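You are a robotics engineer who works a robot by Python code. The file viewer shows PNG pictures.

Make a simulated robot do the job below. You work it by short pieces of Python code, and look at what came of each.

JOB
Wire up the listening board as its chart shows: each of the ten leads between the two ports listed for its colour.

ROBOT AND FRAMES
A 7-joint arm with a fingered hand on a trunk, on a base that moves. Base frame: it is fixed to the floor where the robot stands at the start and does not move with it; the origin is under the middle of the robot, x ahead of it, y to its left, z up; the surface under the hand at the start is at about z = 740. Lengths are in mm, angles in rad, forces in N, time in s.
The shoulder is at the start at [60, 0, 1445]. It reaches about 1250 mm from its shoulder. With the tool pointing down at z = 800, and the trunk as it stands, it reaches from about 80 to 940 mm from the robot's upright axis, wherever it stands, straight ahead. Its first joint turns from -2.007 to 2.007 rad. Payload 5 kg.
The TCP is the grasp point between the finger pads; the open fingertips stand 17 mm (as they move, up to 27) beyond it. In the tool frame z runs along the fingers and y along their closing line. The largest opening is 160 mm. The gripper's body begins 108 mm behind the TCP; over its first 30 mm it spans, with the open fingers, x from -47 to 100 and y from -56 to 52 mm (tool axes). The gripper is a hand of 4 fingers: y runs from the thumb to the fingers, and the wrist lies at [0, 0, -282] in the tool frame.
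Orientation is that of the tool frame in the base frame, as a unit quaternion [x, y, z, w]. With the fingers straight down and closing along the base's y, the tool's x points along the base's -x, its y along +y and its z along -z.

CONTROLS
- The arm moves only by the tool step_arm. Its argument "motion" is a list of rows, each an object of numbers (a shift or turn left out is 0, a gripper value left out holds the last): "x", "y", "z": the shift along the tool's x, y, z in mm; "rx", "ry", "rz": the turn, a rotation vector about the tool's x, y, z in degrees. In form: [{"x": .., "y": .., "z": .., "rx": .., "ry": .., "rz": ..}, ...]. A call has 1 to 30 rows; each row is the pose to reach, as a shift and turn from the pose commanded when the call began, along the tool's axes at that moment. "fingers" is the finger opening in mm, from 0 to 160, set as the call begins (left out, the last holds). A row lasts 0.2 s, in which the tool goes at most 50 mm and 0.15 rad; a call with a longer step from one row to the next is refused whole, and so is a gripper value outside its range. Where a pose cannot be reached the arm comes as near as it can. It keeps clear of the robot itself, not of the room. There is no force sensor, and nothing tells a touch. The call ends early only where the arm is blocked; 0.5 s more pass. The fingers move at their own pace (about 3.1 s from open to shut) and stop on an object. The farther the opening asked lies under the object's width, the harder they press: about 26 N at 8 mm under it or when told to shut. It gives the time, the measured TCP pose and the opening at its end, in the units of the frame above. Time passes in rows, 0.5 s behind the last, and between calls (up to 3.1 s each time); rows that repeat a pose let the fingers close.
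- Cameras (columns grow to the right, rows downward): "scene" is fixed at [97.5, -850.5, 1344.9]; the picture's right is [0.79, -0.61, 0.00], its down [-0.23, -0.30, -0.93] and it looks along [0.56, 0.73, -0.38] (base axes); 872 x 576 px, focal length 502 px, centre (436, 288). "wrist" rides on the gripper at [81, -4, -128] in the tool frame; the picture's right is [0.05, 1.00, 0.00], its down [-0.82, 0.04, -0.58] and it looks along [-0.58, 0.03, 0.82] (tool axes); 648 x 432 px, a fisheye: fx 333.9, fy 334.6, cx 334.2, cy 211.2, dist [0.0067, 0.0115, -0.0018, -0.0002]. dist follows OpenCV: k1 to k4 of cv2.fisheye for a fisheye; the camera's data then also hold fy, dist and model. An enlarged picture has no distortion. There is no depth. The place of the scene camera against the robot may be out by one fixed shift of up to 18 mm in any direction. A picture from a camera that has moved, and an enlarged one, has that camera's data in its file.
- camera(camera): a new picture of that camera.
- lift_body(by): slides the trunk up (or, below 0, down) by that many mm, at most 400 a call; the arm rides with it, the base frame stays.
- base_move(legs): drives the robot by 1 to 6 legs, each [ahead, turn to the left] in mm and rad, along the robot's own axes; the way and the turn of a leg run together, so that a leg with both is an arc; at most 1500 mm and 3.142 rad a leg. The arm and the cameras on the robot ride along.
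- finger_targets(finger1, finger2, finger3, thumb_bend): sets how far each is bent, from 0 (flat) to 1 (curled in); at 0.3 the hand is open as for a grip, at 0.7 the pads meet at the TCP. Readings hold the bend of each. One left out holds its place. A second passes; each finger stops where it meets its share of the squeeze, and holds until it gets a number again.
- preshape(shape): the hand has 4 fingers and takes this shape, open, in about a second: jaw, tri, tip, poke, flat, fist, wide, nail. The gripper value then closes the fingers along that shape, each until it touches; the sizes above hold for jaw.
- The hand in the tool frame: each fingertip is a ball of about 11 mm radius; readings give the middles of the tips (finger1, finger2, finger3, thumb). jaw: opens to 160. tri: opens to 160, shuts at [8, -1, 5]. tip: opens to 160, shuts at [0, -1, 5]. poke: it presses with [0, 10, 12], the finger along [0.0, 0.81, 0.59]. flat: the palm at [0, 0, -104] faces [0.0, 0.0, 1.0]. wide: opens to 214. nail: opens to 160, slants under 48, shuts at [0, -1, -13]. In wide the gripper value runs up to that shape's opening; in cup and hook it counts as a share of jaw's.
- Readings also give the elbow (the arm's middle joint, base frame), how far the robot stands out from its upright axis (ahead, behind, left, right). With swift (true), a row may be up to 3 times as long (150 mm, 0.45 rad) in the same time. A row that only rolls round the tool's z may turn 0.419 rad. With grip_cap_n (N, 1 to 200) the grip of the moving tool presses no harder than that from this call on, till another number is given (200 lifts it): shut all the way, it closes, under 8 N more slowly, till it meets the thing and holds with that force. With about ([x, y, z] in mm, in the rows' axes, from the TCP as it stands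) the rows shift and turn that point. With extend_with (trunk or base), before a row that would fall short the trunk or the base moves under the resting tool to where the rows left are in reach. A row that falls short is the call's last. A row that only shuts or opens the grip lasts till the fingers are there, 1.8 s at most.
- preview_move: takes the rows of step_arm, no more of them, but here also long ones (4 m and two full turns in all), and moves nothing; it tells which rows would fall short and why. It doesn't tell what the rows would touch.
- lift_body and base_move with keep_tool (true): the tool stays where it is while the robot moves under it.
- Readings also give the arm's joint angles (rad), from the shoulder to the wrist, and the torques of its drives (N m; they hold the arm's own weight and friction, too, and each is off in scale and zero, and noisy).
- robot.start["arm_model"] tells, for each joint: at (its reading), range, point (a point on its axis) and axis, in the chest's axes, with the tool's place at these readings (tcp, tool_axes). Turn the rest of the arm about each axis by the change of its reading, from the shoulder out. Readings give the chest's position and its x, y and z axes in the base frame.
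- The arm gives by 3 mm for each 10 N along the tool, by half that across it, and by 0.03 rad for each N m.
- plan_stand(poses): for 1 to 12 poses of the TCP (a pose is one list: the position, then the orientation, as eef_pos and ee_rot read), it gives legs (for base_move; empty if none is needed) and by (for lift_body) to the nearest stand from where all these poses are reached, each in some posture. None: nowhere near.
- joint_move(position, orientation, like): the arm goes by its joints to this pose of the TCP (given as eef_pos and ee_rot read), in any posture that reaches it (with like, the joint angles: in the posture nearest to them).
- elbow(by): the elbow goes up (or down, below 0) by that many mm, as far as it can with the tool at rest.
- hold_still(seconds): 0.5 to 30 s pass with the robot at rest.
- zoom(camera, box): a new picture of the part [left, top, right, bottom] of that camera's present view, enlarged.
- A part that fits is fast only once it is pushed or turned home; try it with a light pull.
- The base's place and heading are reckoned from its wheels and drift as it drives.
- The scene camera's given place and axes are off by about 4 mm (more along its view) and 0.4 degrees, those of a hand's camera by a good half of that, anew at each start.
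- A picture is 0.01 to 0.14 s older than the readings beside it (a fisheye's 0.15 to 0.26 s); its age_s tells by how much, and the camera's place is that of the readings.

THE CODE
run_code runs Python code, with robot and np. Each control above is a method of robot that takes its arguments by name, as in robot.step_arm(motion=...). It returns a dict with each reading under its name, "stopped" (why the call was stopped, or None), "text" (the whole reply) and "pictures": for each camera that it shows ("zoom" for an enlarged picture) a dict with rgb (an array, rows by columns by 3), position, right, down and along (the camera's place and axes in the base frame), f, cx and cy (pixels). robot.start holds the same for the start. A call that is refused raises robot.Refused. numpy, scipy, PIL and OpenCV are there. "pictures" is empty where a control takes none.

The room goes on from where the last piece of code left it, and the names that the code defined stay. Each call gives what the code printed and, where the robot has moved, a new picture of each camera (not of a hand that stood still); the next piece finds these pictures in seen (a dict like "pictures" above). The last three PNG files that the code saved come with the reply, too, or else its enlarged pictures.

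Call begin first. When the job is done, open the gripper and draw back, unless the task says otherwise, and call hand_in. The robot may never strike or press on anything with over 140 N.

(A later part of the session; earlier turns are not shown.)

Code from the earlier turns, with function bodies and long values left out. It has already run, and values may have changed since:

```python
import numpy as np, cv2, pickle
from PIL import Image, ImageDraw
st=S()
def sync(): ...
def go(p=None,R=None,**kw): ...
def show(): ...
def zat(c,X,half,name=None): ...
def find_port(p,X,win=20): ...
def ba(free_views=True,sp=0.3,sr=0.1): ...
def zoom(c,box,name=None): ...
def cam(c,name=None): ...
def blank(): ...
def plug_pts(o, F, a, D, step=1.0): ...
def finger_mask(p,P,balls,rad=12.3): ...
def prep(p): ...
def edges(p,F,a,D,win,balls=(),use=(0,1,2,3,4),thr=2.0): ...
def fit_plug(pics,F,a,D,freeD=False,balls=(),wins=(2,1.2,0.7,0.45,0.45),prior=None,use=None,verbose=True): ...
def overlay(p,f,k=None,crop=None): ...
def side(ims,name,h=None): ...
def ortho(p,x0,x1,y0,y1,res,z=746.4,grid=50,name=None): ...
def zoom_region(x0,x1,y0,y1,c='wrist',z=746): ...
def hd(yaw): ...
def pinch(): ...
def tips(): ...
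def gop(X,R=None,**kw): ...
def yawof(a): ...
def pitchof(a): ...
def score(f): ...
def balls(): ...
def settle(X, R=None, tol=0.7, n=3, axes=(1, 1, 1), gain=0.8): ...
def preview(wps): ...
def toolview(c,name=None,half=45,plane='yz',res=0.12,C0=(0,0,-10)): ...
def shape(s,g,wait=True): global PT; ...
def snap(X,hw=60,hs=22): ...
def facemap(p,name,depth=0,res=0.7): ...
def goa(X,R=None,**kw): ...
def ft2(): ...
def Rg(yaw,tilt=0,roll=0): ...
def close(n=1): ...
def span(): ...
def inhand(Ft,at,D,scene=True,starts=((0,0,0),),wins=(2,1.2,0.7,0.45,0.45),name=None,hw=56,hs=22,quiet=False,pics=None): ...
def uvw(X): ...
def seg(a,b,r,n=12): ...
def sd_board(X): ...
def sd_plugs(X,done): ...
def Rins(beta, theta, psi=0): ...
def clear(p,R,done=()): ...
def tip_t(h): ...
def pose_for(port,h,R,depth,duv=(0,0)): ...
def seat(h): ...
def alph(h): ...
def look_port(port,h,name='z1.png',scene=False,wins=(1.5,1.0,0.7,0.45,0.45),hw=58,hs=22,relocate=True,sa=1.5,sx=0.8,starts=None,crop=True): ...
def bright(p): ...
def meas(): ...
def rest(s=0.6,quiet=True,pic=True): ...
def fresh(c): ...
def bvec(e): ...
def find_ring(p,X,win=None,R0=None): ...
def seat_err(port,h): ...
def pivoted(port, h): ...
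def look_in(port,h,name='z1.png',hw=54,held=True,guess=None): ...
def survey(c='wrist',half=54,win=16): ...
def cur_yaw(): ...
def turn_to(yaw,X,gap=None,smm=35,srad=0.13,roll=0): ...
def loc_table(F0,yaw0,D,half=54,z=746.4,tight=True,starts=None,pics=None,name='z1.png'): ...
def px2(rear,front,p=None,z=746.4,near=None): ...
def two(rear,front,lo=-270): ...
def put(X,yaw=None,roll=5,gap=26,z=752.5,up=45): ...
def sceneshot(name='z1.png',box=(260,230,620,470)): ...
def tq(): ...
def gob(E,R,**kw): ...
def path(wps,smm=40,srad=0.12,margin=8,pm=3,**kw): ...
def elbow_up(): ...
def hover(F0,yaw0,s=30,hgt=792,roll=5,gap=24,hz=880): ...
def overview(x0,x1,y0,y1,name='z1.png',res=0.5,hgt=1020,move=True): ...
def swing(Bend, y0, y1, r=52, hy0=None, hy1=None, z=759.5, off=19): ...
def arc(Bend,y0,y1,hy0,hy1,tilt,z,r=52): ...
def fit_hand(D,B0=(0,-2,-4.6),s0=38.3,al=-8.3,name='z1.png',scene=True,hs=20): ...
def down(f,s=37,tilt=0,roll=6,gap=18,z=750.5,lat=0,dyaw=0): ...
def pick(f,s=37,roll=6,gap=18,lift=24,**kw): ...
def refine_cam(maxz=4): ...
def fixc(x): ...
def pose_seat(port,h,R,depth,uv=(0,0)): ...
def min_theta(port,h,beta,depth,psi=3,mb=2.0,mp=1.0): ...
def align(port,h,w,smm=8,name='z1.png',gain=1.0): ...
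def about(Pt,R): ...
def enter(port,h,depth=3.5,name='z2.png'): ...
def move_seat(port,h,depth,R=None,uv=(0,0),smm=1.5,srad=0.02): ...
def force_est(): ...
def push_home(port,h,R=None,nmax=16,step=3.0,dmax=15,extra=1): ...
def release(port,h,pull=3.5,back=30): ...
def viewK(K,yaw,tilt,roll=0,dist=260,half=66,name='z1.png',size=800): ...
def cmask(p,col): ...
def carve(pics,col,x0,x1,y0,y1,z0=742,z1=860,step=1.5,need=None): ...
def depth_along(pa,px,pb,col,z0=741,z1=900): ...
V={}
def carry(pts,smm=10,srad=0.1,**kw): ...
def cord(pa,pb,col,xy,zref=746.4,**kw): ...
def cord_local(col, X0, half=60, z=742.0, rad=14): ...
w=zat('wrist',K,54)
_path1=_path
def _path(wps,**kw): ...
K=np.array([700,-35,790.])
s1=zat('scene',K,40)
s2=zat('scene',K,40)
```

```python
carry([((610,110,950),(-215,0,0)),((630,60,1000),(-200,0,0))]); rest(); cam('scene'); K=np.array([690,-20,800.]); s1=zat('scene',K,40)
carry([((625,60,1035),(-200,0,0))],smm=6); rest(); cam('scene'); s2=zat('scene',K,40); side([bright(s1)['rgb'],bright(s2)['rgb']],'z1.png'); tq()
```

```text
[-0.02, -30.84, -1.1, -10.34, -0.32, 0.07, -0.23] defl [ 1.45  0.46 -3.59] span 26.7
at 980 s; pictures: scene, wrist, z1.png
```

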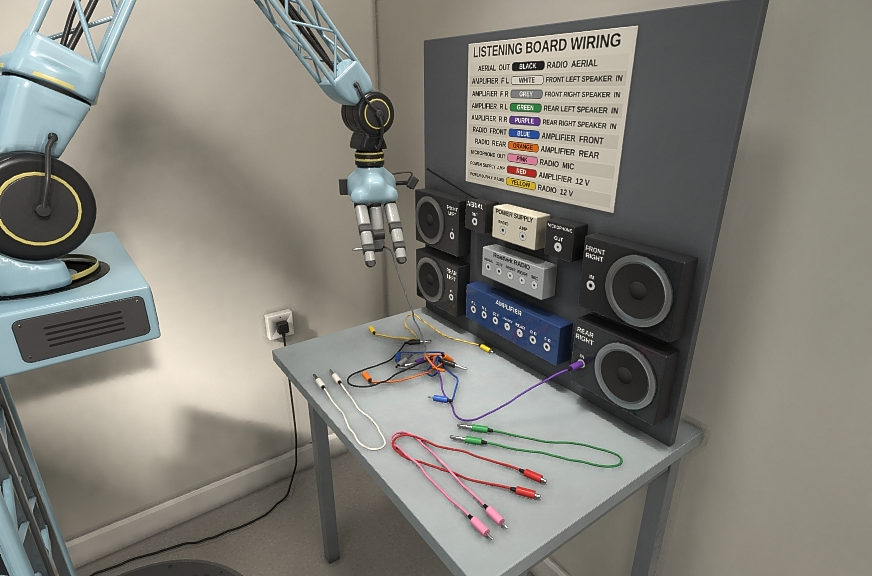

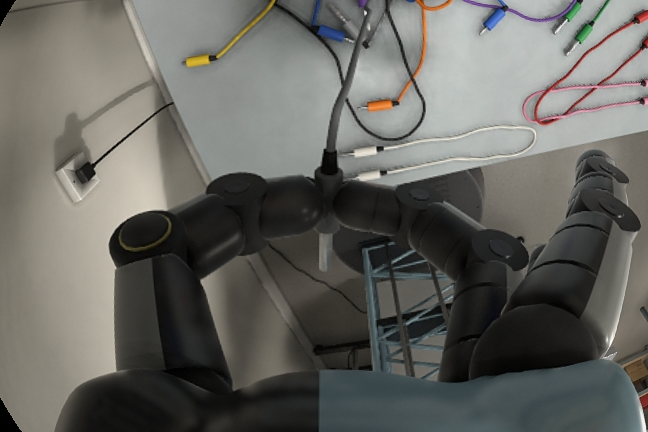

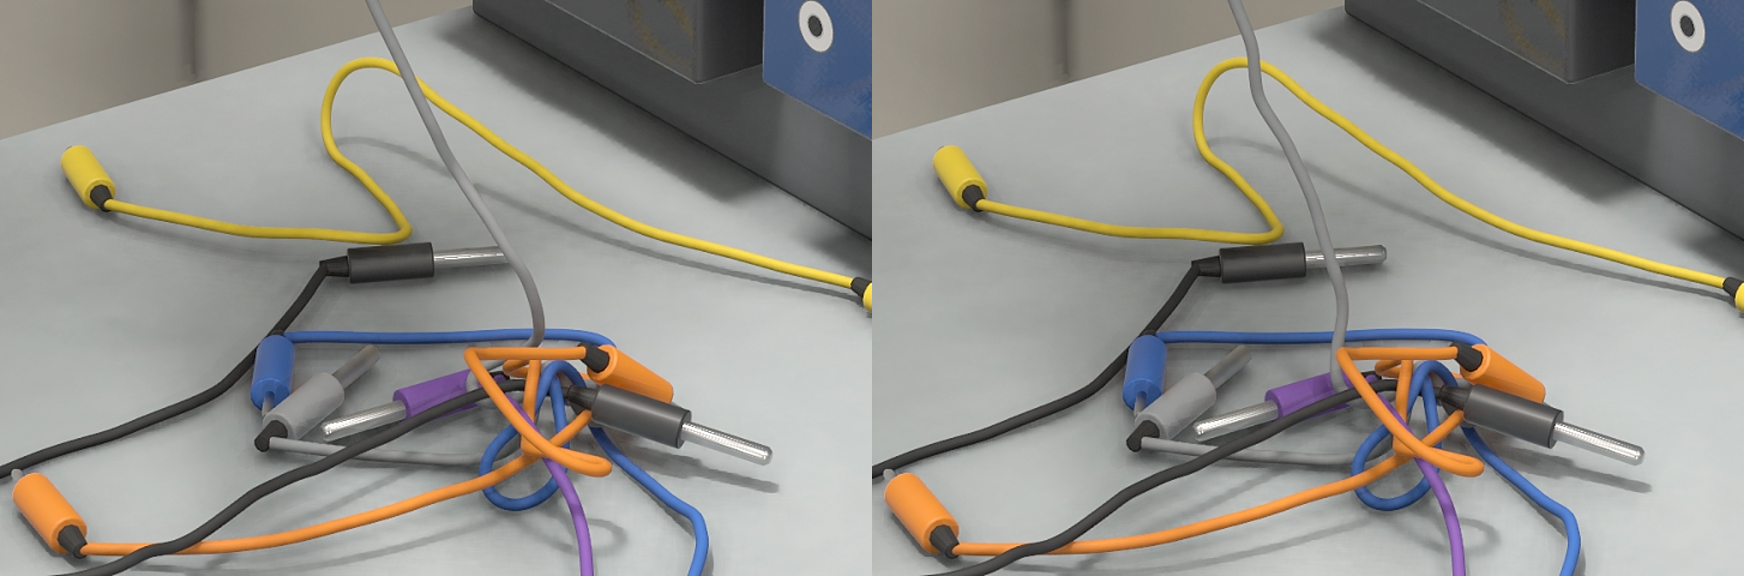

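```python
carry([((560,35,1010),(-190,-15,0)),((510,20,975),(-185,-25,0))],smm=10); rest(); K=np.array([685,-15,765.])
w=zat('wrist',K,54); cam('scene'); s=zat('scene',K,30); side([bright(w)['rgb'],bright(s)['rgb']],'z1.png',h=640); show()
```

```text
t 983.8 pos [525.08  21.53 969.95] err [10.07  2.47  5.82] rot err deg [ 0.24  2.54 -1.37] gap 130.1 q [-0.3, 0.34, -0.22, 2.557, 0.07, -0.133, 1.716]
at 984 s; pictures: scene, wrist, z1.png
```

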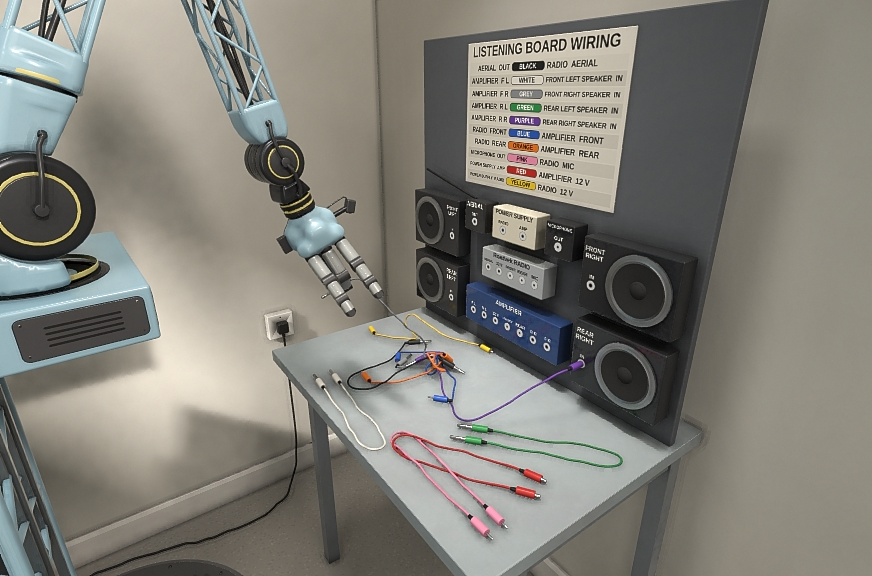

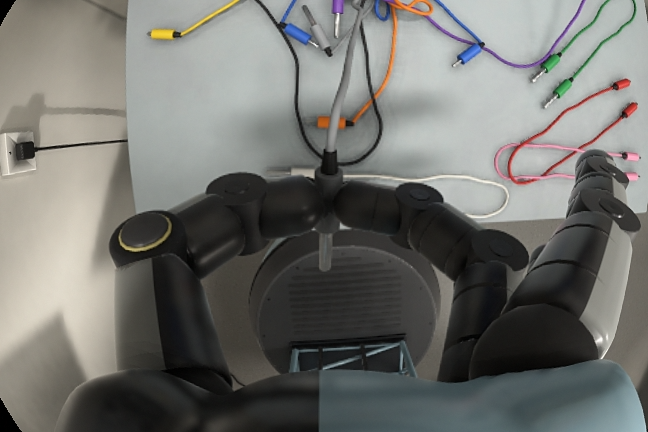

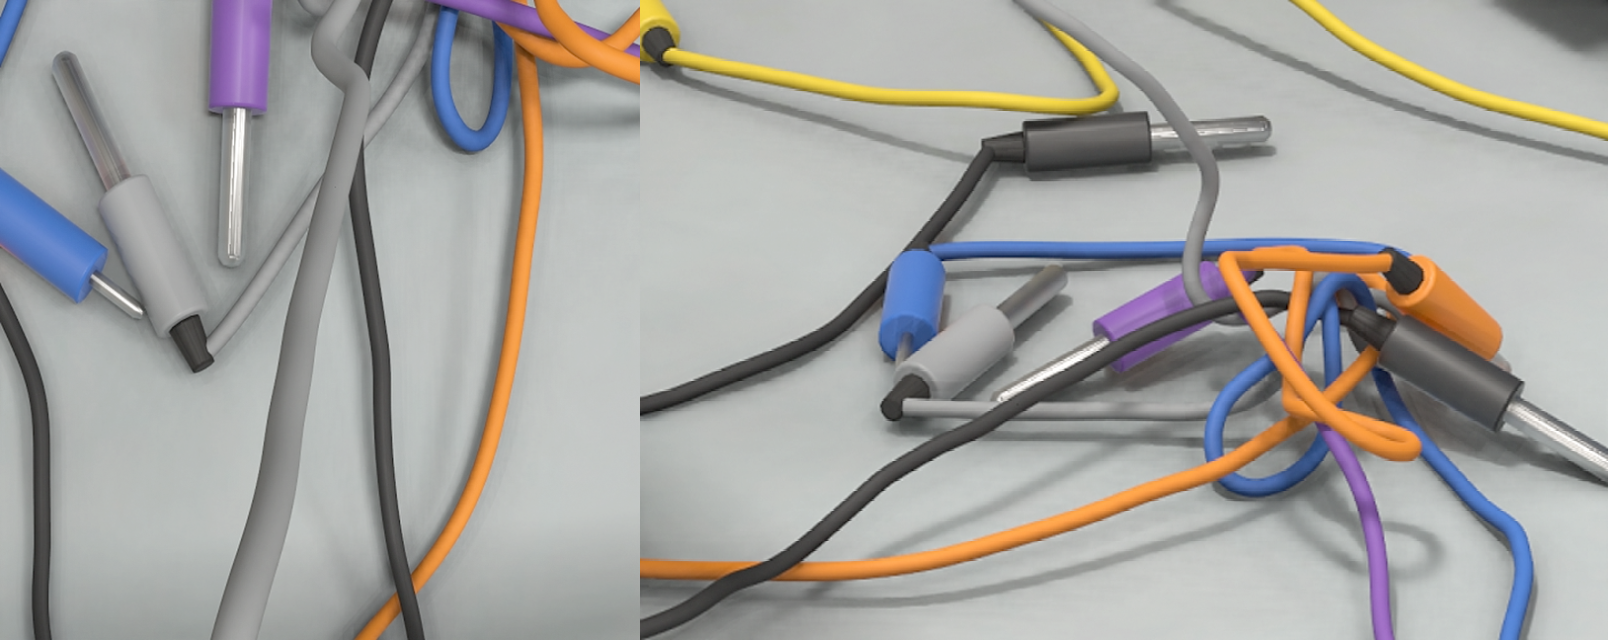

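```python
print(st.last['text'][-300:]); sync()
carry([((500,20,935),(-185,-5,0)),((450,25,860),(-187,0,0)),((425,35,795),(-190,0,0))],smm=12); rest(); cam('scene'); s1=zat('scene',K,40)
carry([((470,85,795),(-205,0,3)),((520,135,785),(-228,0,5))],smm=12)
put([525,135],-228,gap=24); z=overview(470,860,-250,250,res=0.5); cam('scene'); s2=zat('scene',K,40); side([bright(s1)['rgb'],bright(s2)['rgb']],'z2.png')
```

```text
03, -5.68, -0.18, -0.81, -0.18]
elbow: [260.7, 51.8, 1665.0]
trunk travel left (down, up): [-563.0, 427.0]
robot x, y, heading: [1.8, 1.3, 0.004]
stands out: [570.0, 310.0, 350.0, 350.0]
chest position: [0.3, -0.2, 1208.8]
chest axes: [[1.0, 0.0, -0.0001], [0.0, 1.0, -0.0001], [0.0001, 0.0001, 1.0]]
at 1002 s; pictures: scene, wrist, z1.png, z2.png
```

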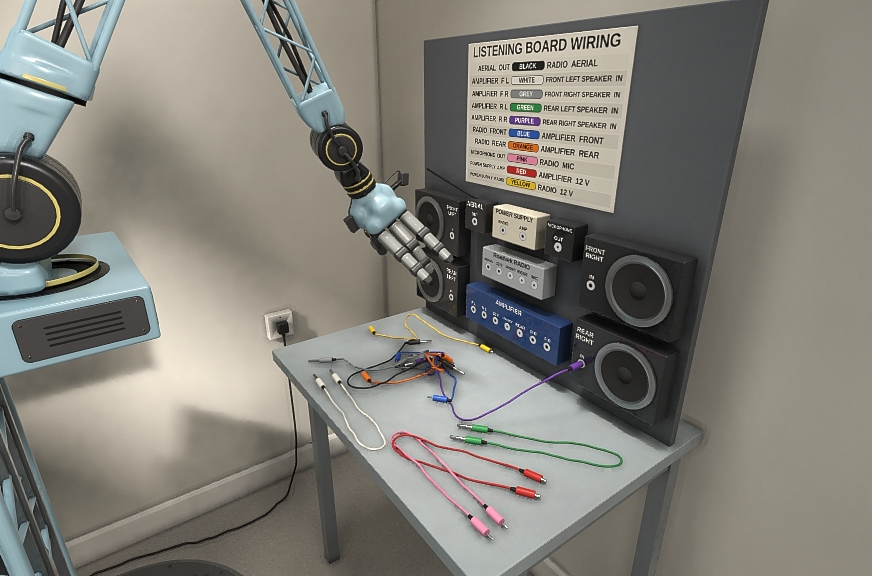

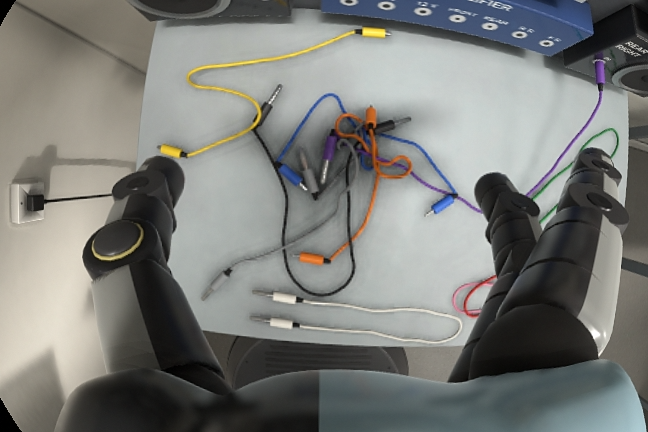

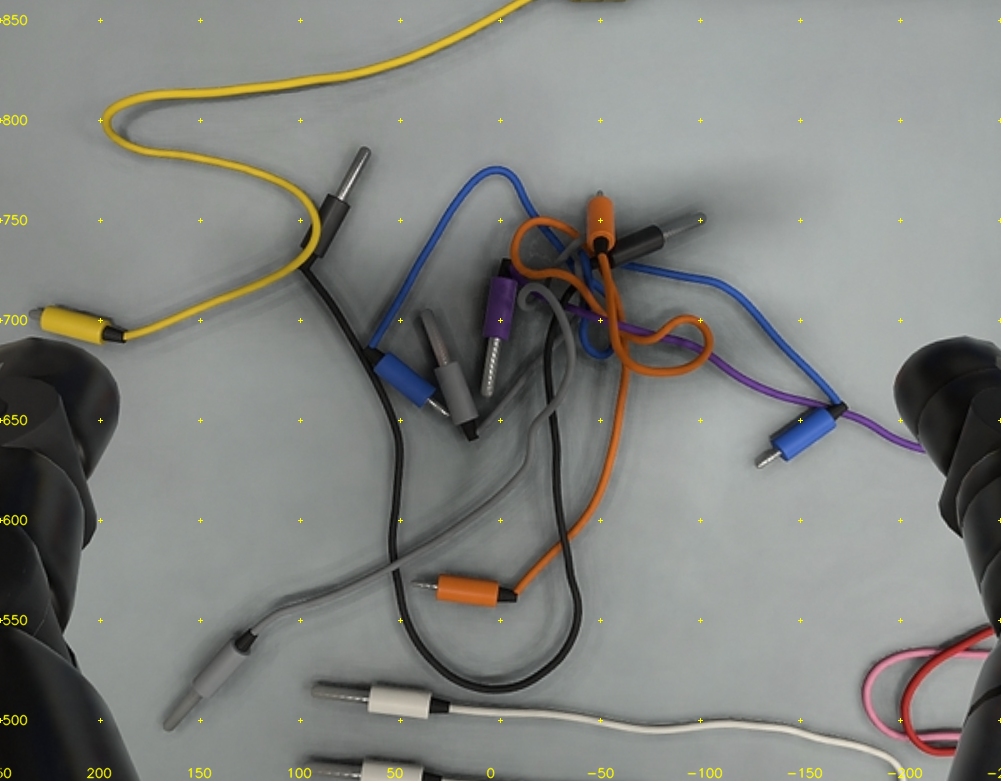

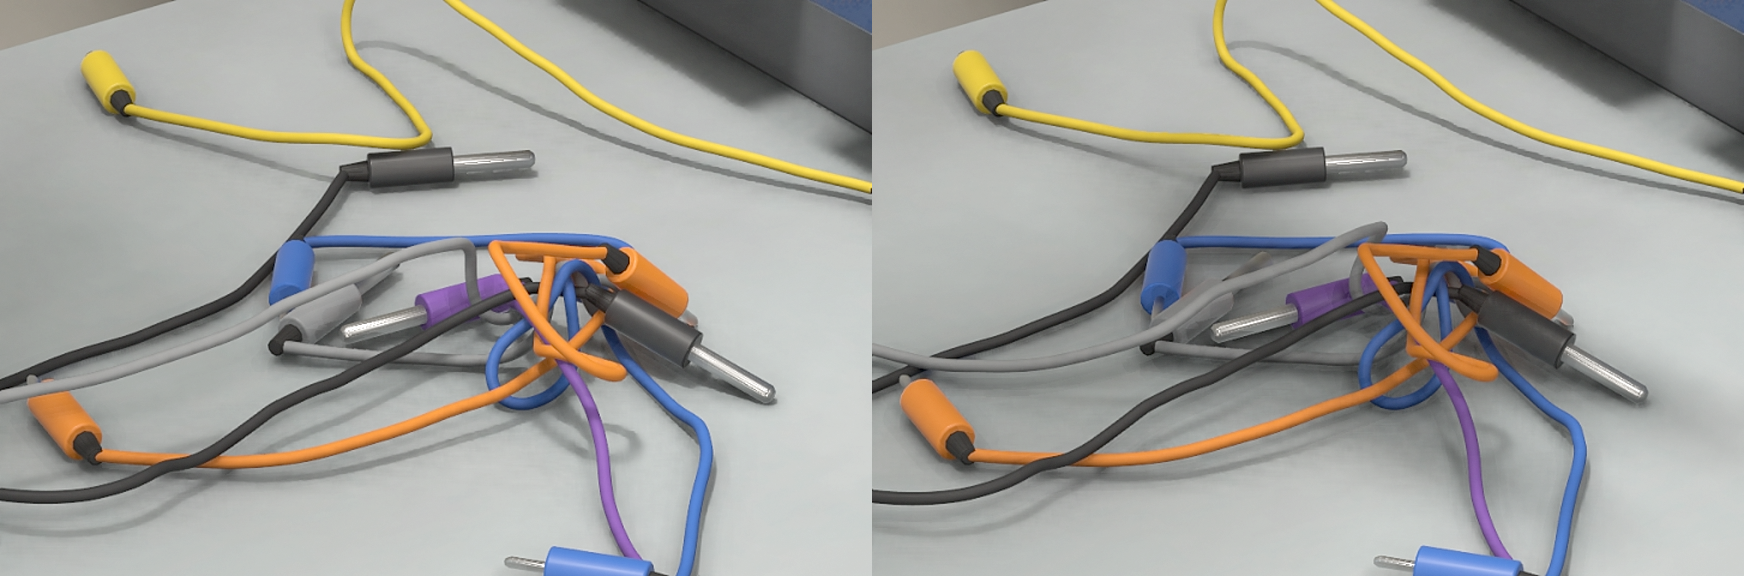

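```python
cord(z,s2,'orange',[(730,-52),(715,-55),(700,-57),(682,-61),(674,-75),(674,-90),(682,-103),(697,-100),(700,-92),(692,-78),(690,-65),(700,-55),(712,-43),(724,-25),(735,-8)],z0=750,z1=850)
cord(z,s2,'purple',[(705,-38),(697,-65),(686,-95),(672,-120),(661,-150)],z1=810)
w=zat('wrist',[700,-45,775],54); Image.fromarray(bright(w)['rgb']).resize((800,800),Image.LANCZOS).save('z1.png')
```

```text
(730, -52) [[726.2, -48.6, 772.0], [725.3, -47.8, 777.5]]
(715, -55) [[714.2, -54.0, 753.5], [710.8, -49.7, 783.5]]
(700, -57) [[699.4, -56.0, 753.5], [698.4, -54.0, 767.0], [696.7, -50.8, 789.0]]
(682, -61) [[681.8, -60.2, 751.5], [680.3, -53.6, 794.0]]
(674, -75) [[673.8, -72.2, 761.0], [673.1, -64.8, 800.5]]
(674, -90) [[673.6, -84.3, 771.5], [673.5, -82.9, 778.0], [673.3, -80.1, 790.5], [673.0, -76.0, 808.5]]
(682, -103) [[680.9, -94.6, 779.0], [679.8, -86.7, 810.0]]
(697, -100) [[695.5, -94.7, 767.5], [694.3, -90.4, 785.0], [692.9, -85.7, 804.0]]
(700, -92) [[698.6, -88.0, 764.0], [697.4, -84.3, 780.0], [695.7, -79.3, 801.5]]
(692, -78) [[690.7, -73.8, 768.0], [689.2, -68.6, 794.0]]
(690, -65) [[689.5, -63.5, 755.5], [689.1, -62.2, 763.5], [688.4, -60.1, 776.0], [687.4, -57.0, 795.0]]
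(700, -55) [[699.4, -54.0, 753.5], [698.6, -52.4, 764.5], [696.7, -49.1, 788.0]]
(712, -43) [[711.5, -42.5, 751.0], [709.9, -40.8, 766.0], [708.5, -39.3, 779.5]]
(724, -25) [[722.7, -24.3, 756.0], [721.0, -23.5, 768.5]]
(735, -8) [[734.3, -7.9, 750.5], [733.3, -7.7, 757.0]]
(705, -38) []
(697, -65) []
(686, -95) [[685.3, -91.4, 761.5]]
(672, -120) [[671.8, -116.0, 760.0]]
(661, -150) []
at 1002 s; pictures: z1.png
```

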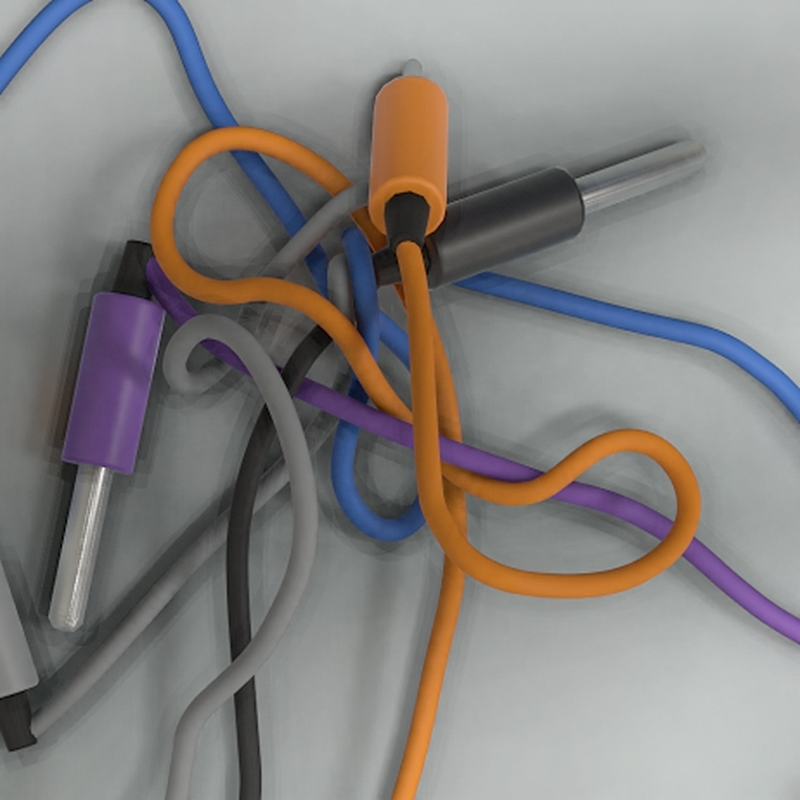

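```python
go(st.p+[-30,0,-80],Rg(-180,0,0),quiet=True)
turn_to(-255,[660,-76,890],gap=22); R=Rg(-255,0,0); X=np.array([673.5,-75,787.])
gop(X+[0,0,40],R,quiet=True,smm=20); rest(); w0=zat('wrist',X,70)
gop(X,R,smm=8,quiet=True); rest(); print(pinch()); w=zat('wrist',X,70); cam('scene'); s=zat('scene',X,28); side([bright(w0)['rgb'],bright(w)['rgb'],bright(s)['rgb']],'z1.png',h=480); show()
```

```text
[675.72 -74.26 787.33]
t 1010.2 pos [675.27 -74.33 775.33] err [2.25 0.8  0.33] rot err deg [ 0.29 -0.14  0.32] gap 21.7 q [-0.145, 0.951, -0.335, 1.881, 0.712, 0.429, 2.155]
at 1010 s; pictures: scene, wrist, z1.png
```

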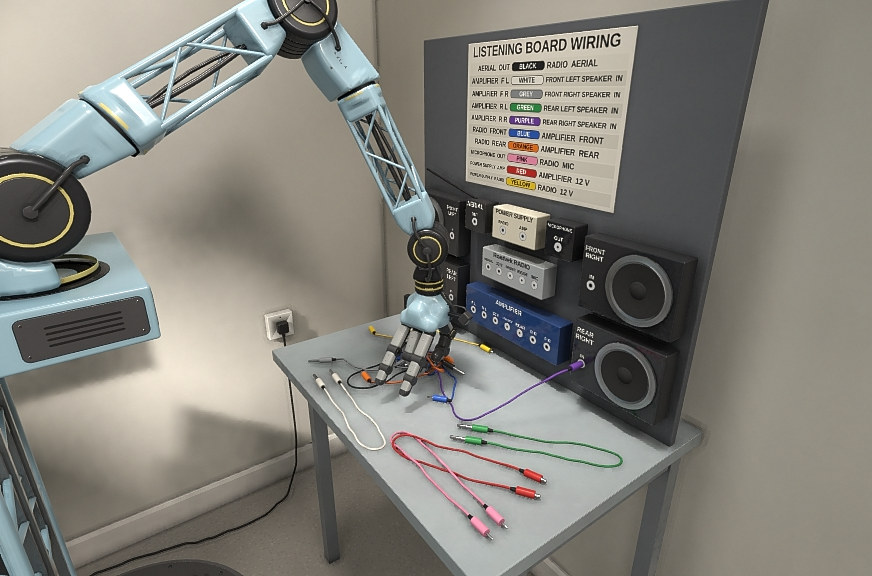

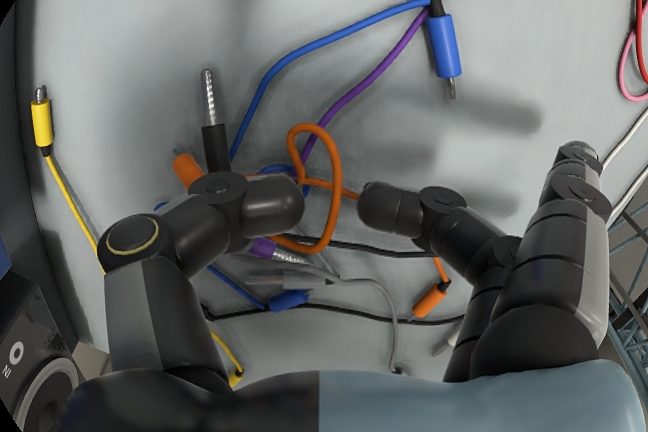

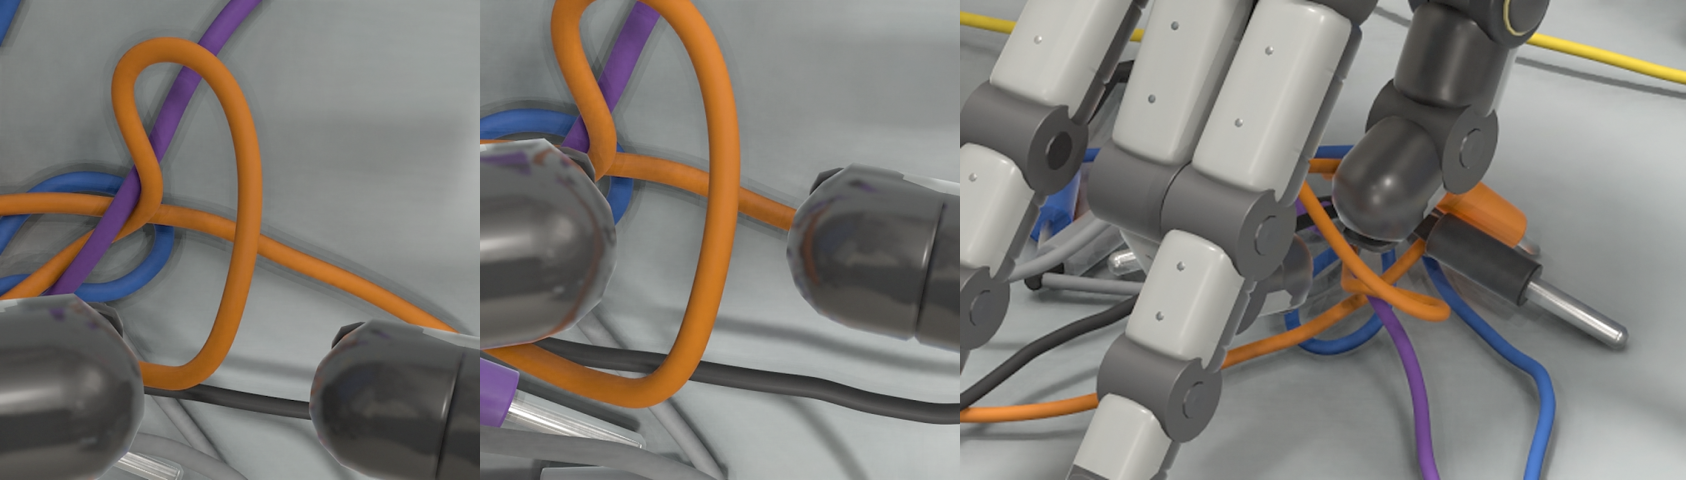

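```python
go(st.p+[-2,0,5],smm=3,quiet=True); close(2); rest()
if span()>17.8:
    carry([((662,-88,812),(-240,0,0)),((652,-100,825),(-195,0,0)),((648,-108,828),(-145,0,0))],smm=6,srad=0.1); rest()
w=zat('wrist',pinch(),130); cam('scene'); s=zat('scene',[680,-70,785],38); side([bright(w)['rgb'],bright(s)['rgb']],'z1.png',h=576); print(span())
```

```text
closed gap 0.1 span 17.2 [  0.3   5.  -14.2] [ -1.  -12.2 -15. ]
17.2
at 1015 s; pictures: scene, wrist, z1.png
```

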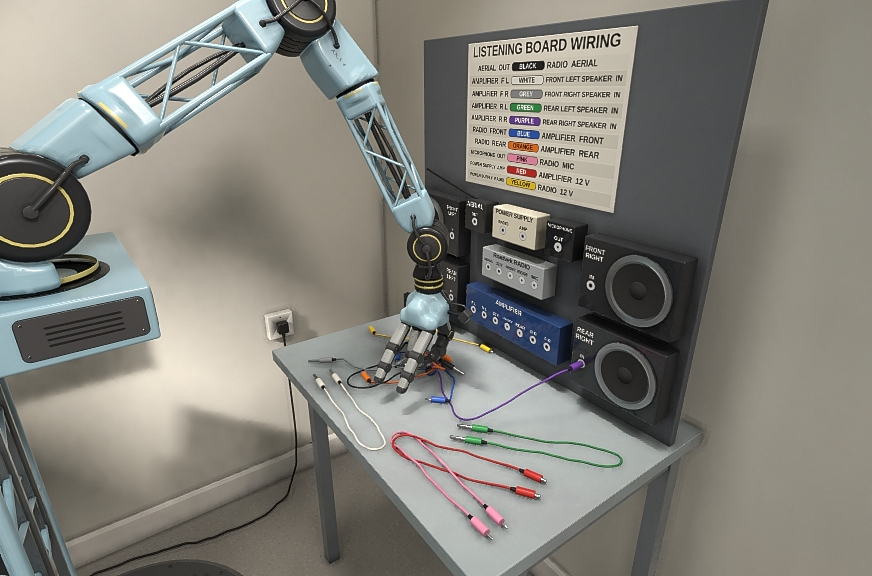

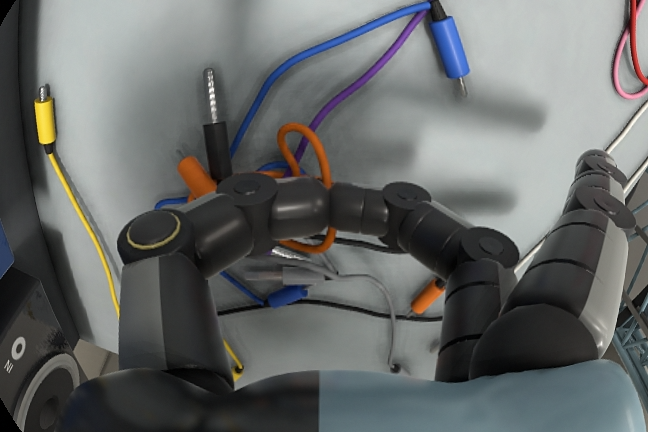

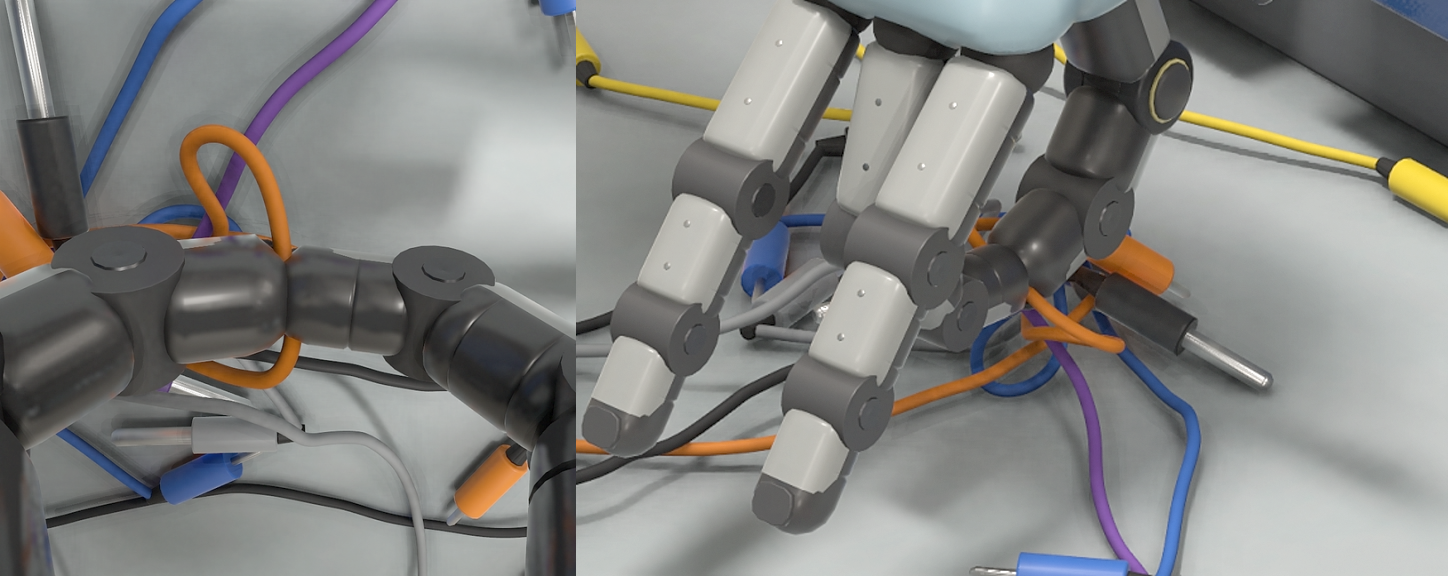

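```python
carry([((662,-88,812),(-240,0,0)),((652,-100,825),(-195,0,0))],smm=6,srad=0.1); rest(); cam('scene'); s1=zat('scene',[680,-70,785],38); w1=zat('wrist',pinch(),150)
carry([((648,-108,830),(-145,0,0))],smm=6,srad=0.1); rest()
w=zat('wrist',pinch(),150); cam('scene'); s=zat('scene',[680,-70,785],38); side([bright(w1)['rgb'],bright(s1)['rgb']],'z1.png',h=500); side([bright(w)['rgb'],bright(s)['rgb']],'z2.png',h=500); print(span())
```

```text
15.8
at 1022 s; pictures: scene, wrist, z1.png, z2.png
```

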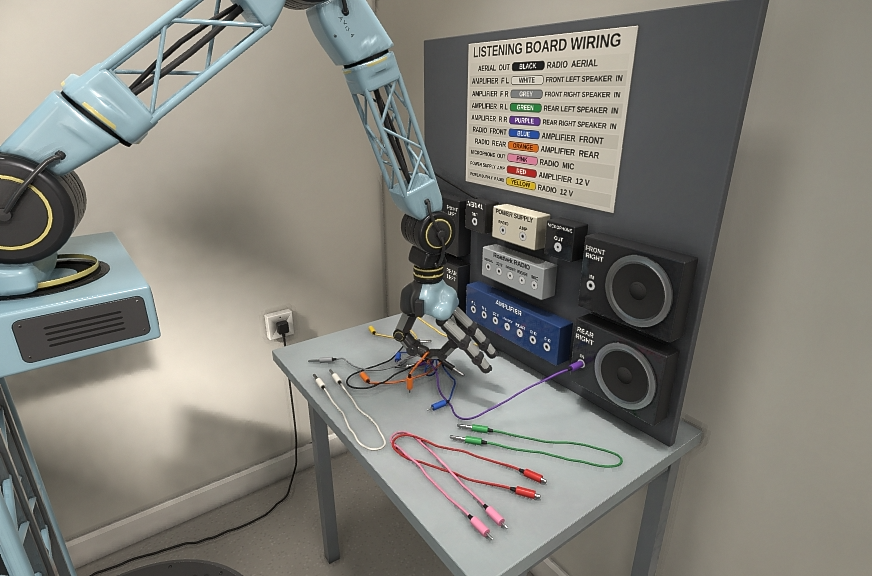

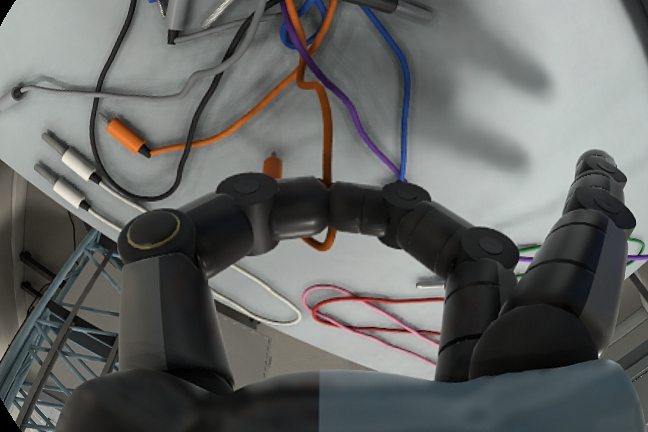

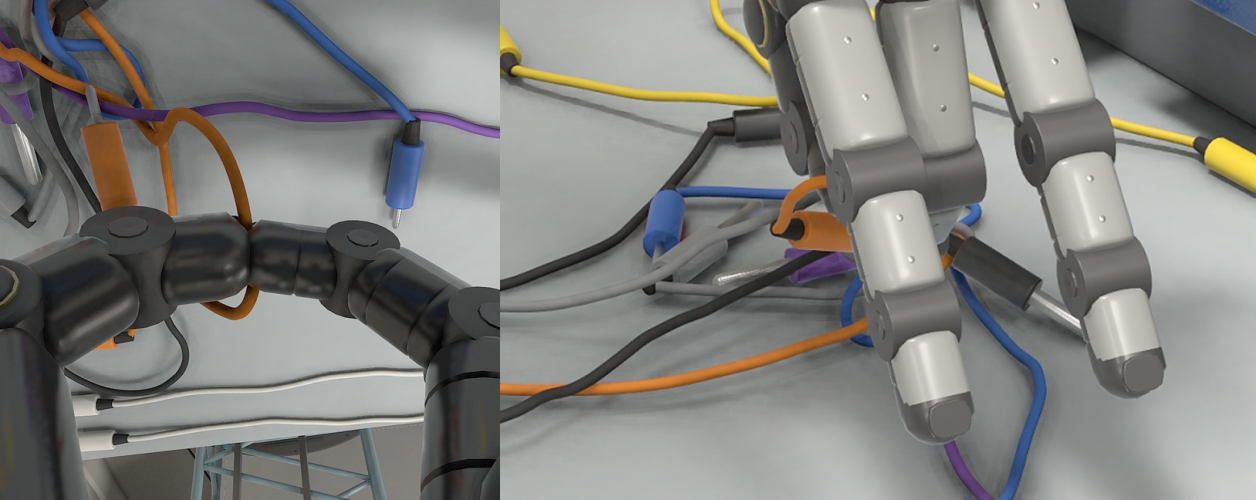

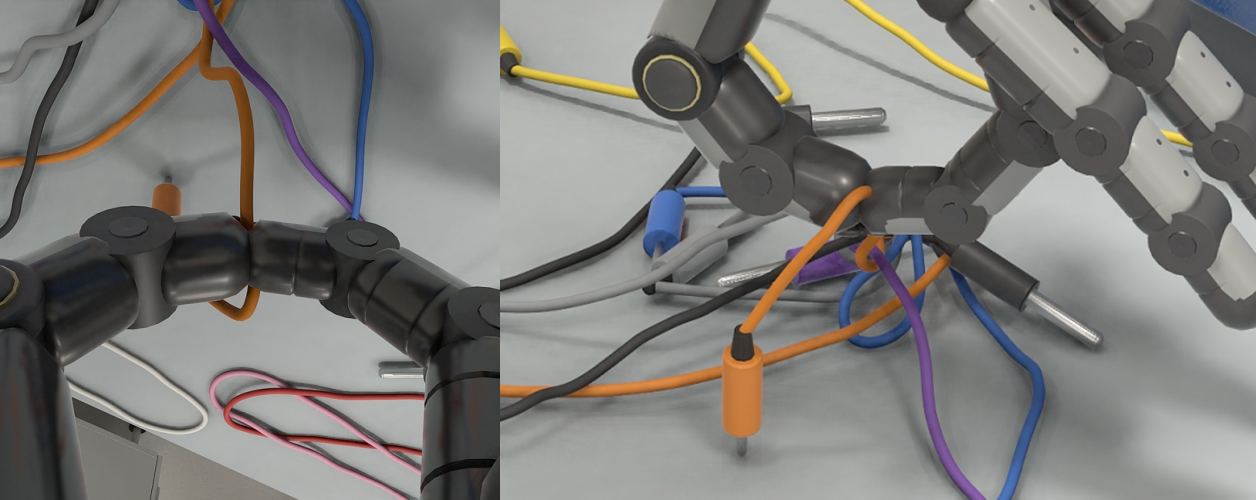

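```python
carry([((628,-112,828),(-125,0,0)),((608,-112,822),(-115,0,0))],smm=5); rest(); cam('scene'); s1=zat('scene',[670,-70,775],40)
carry([((612,-112,808),(-115,0,0)),((622,-112,785),(-115,0,0)),((622,-112,765),(-115,0,3))],smm=5); rest(); w=zat('wrist',pinch(),170)
go(fingers=22,quiet=True); go(st.p+[0,0,70],smm=15,quiet=True); z=overview(470,860,-250,250,res=0.5); cam('scene'); s2=zat('scene',[670,-70,775],40); side([bright(s1)['rgb'],bright(s2)['rgb']],'z2.png')
```

```text
at 1036 s; pictures: scene, wrist, z1.png, z2.png
```

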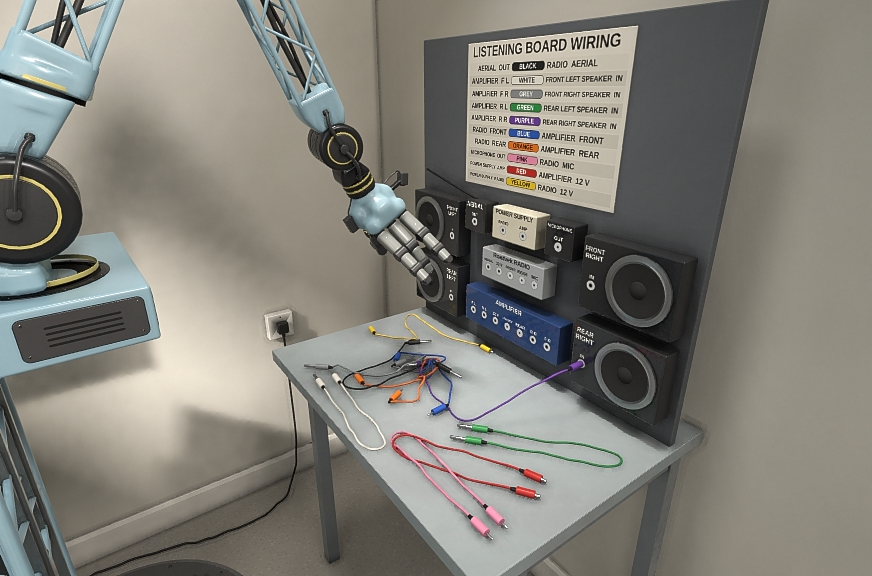

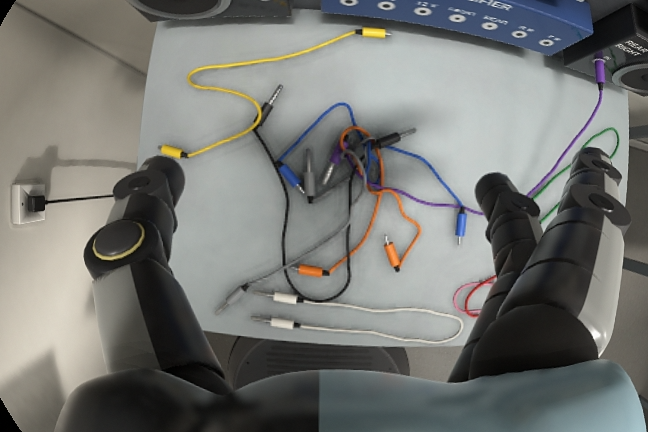

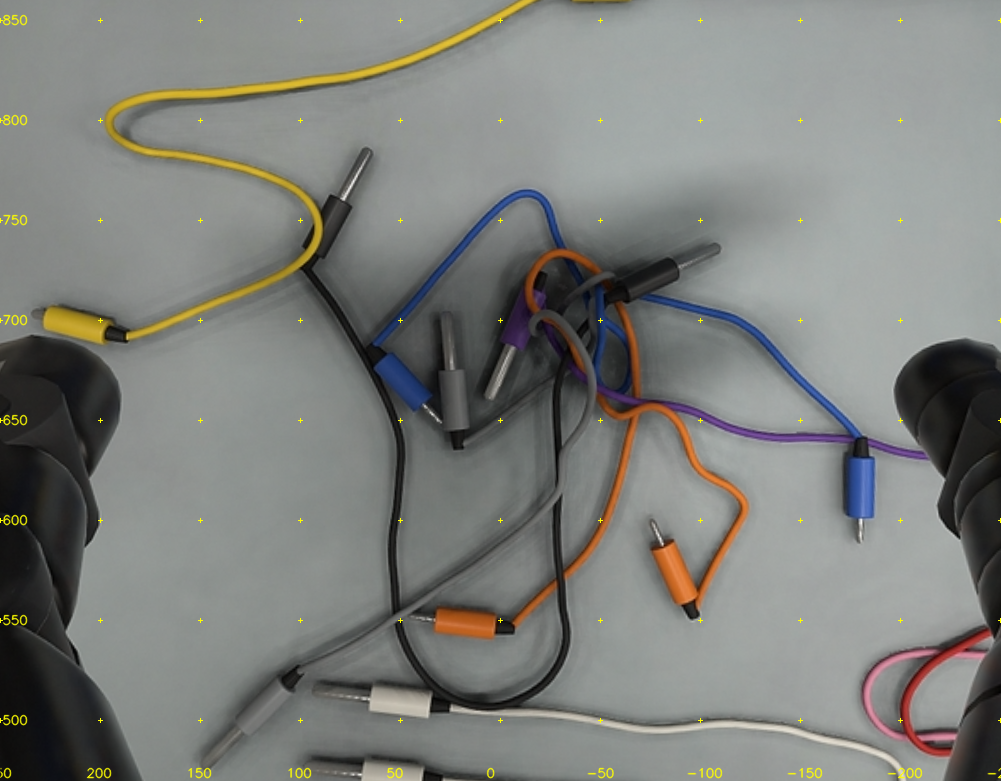

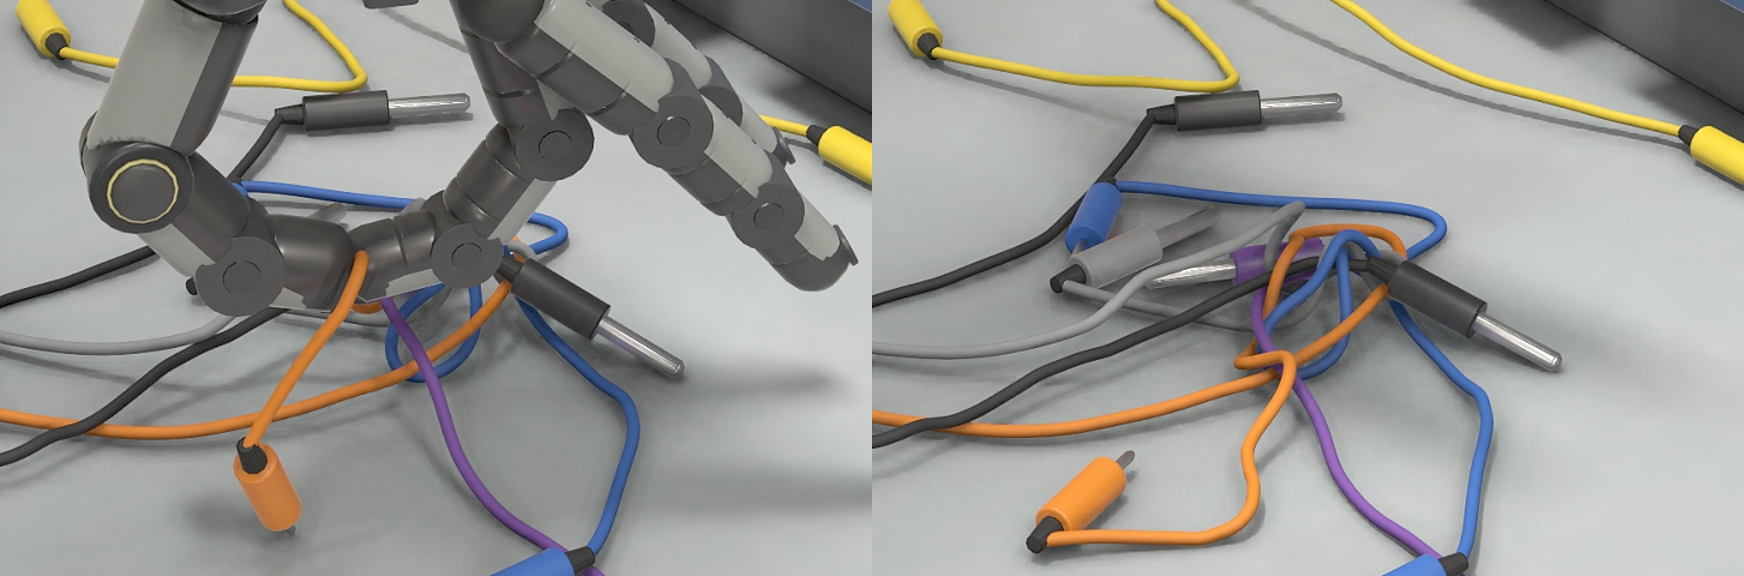

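```python
K=np.array([688,-42,765.])
V[0]=viewK(K,-180,-18,dist=270,half=70,name='z1.png'); V[1]=viewK(K,-260,0,dist=270,half=70,name='z2.png'); show()
```

```text
t 1043.5 pos [ 707.18 -114.11  857.99] err [2.31 1.32 0.96] rot err deg [ 0.31 -0.1   0.44] gap 149.6 q [-0.126, 0.859, -0.4, 1.813, 0.571, 0.586, 2.327]
at 1043 s; pictures: scene, wrist, z1.png, z2.png
```

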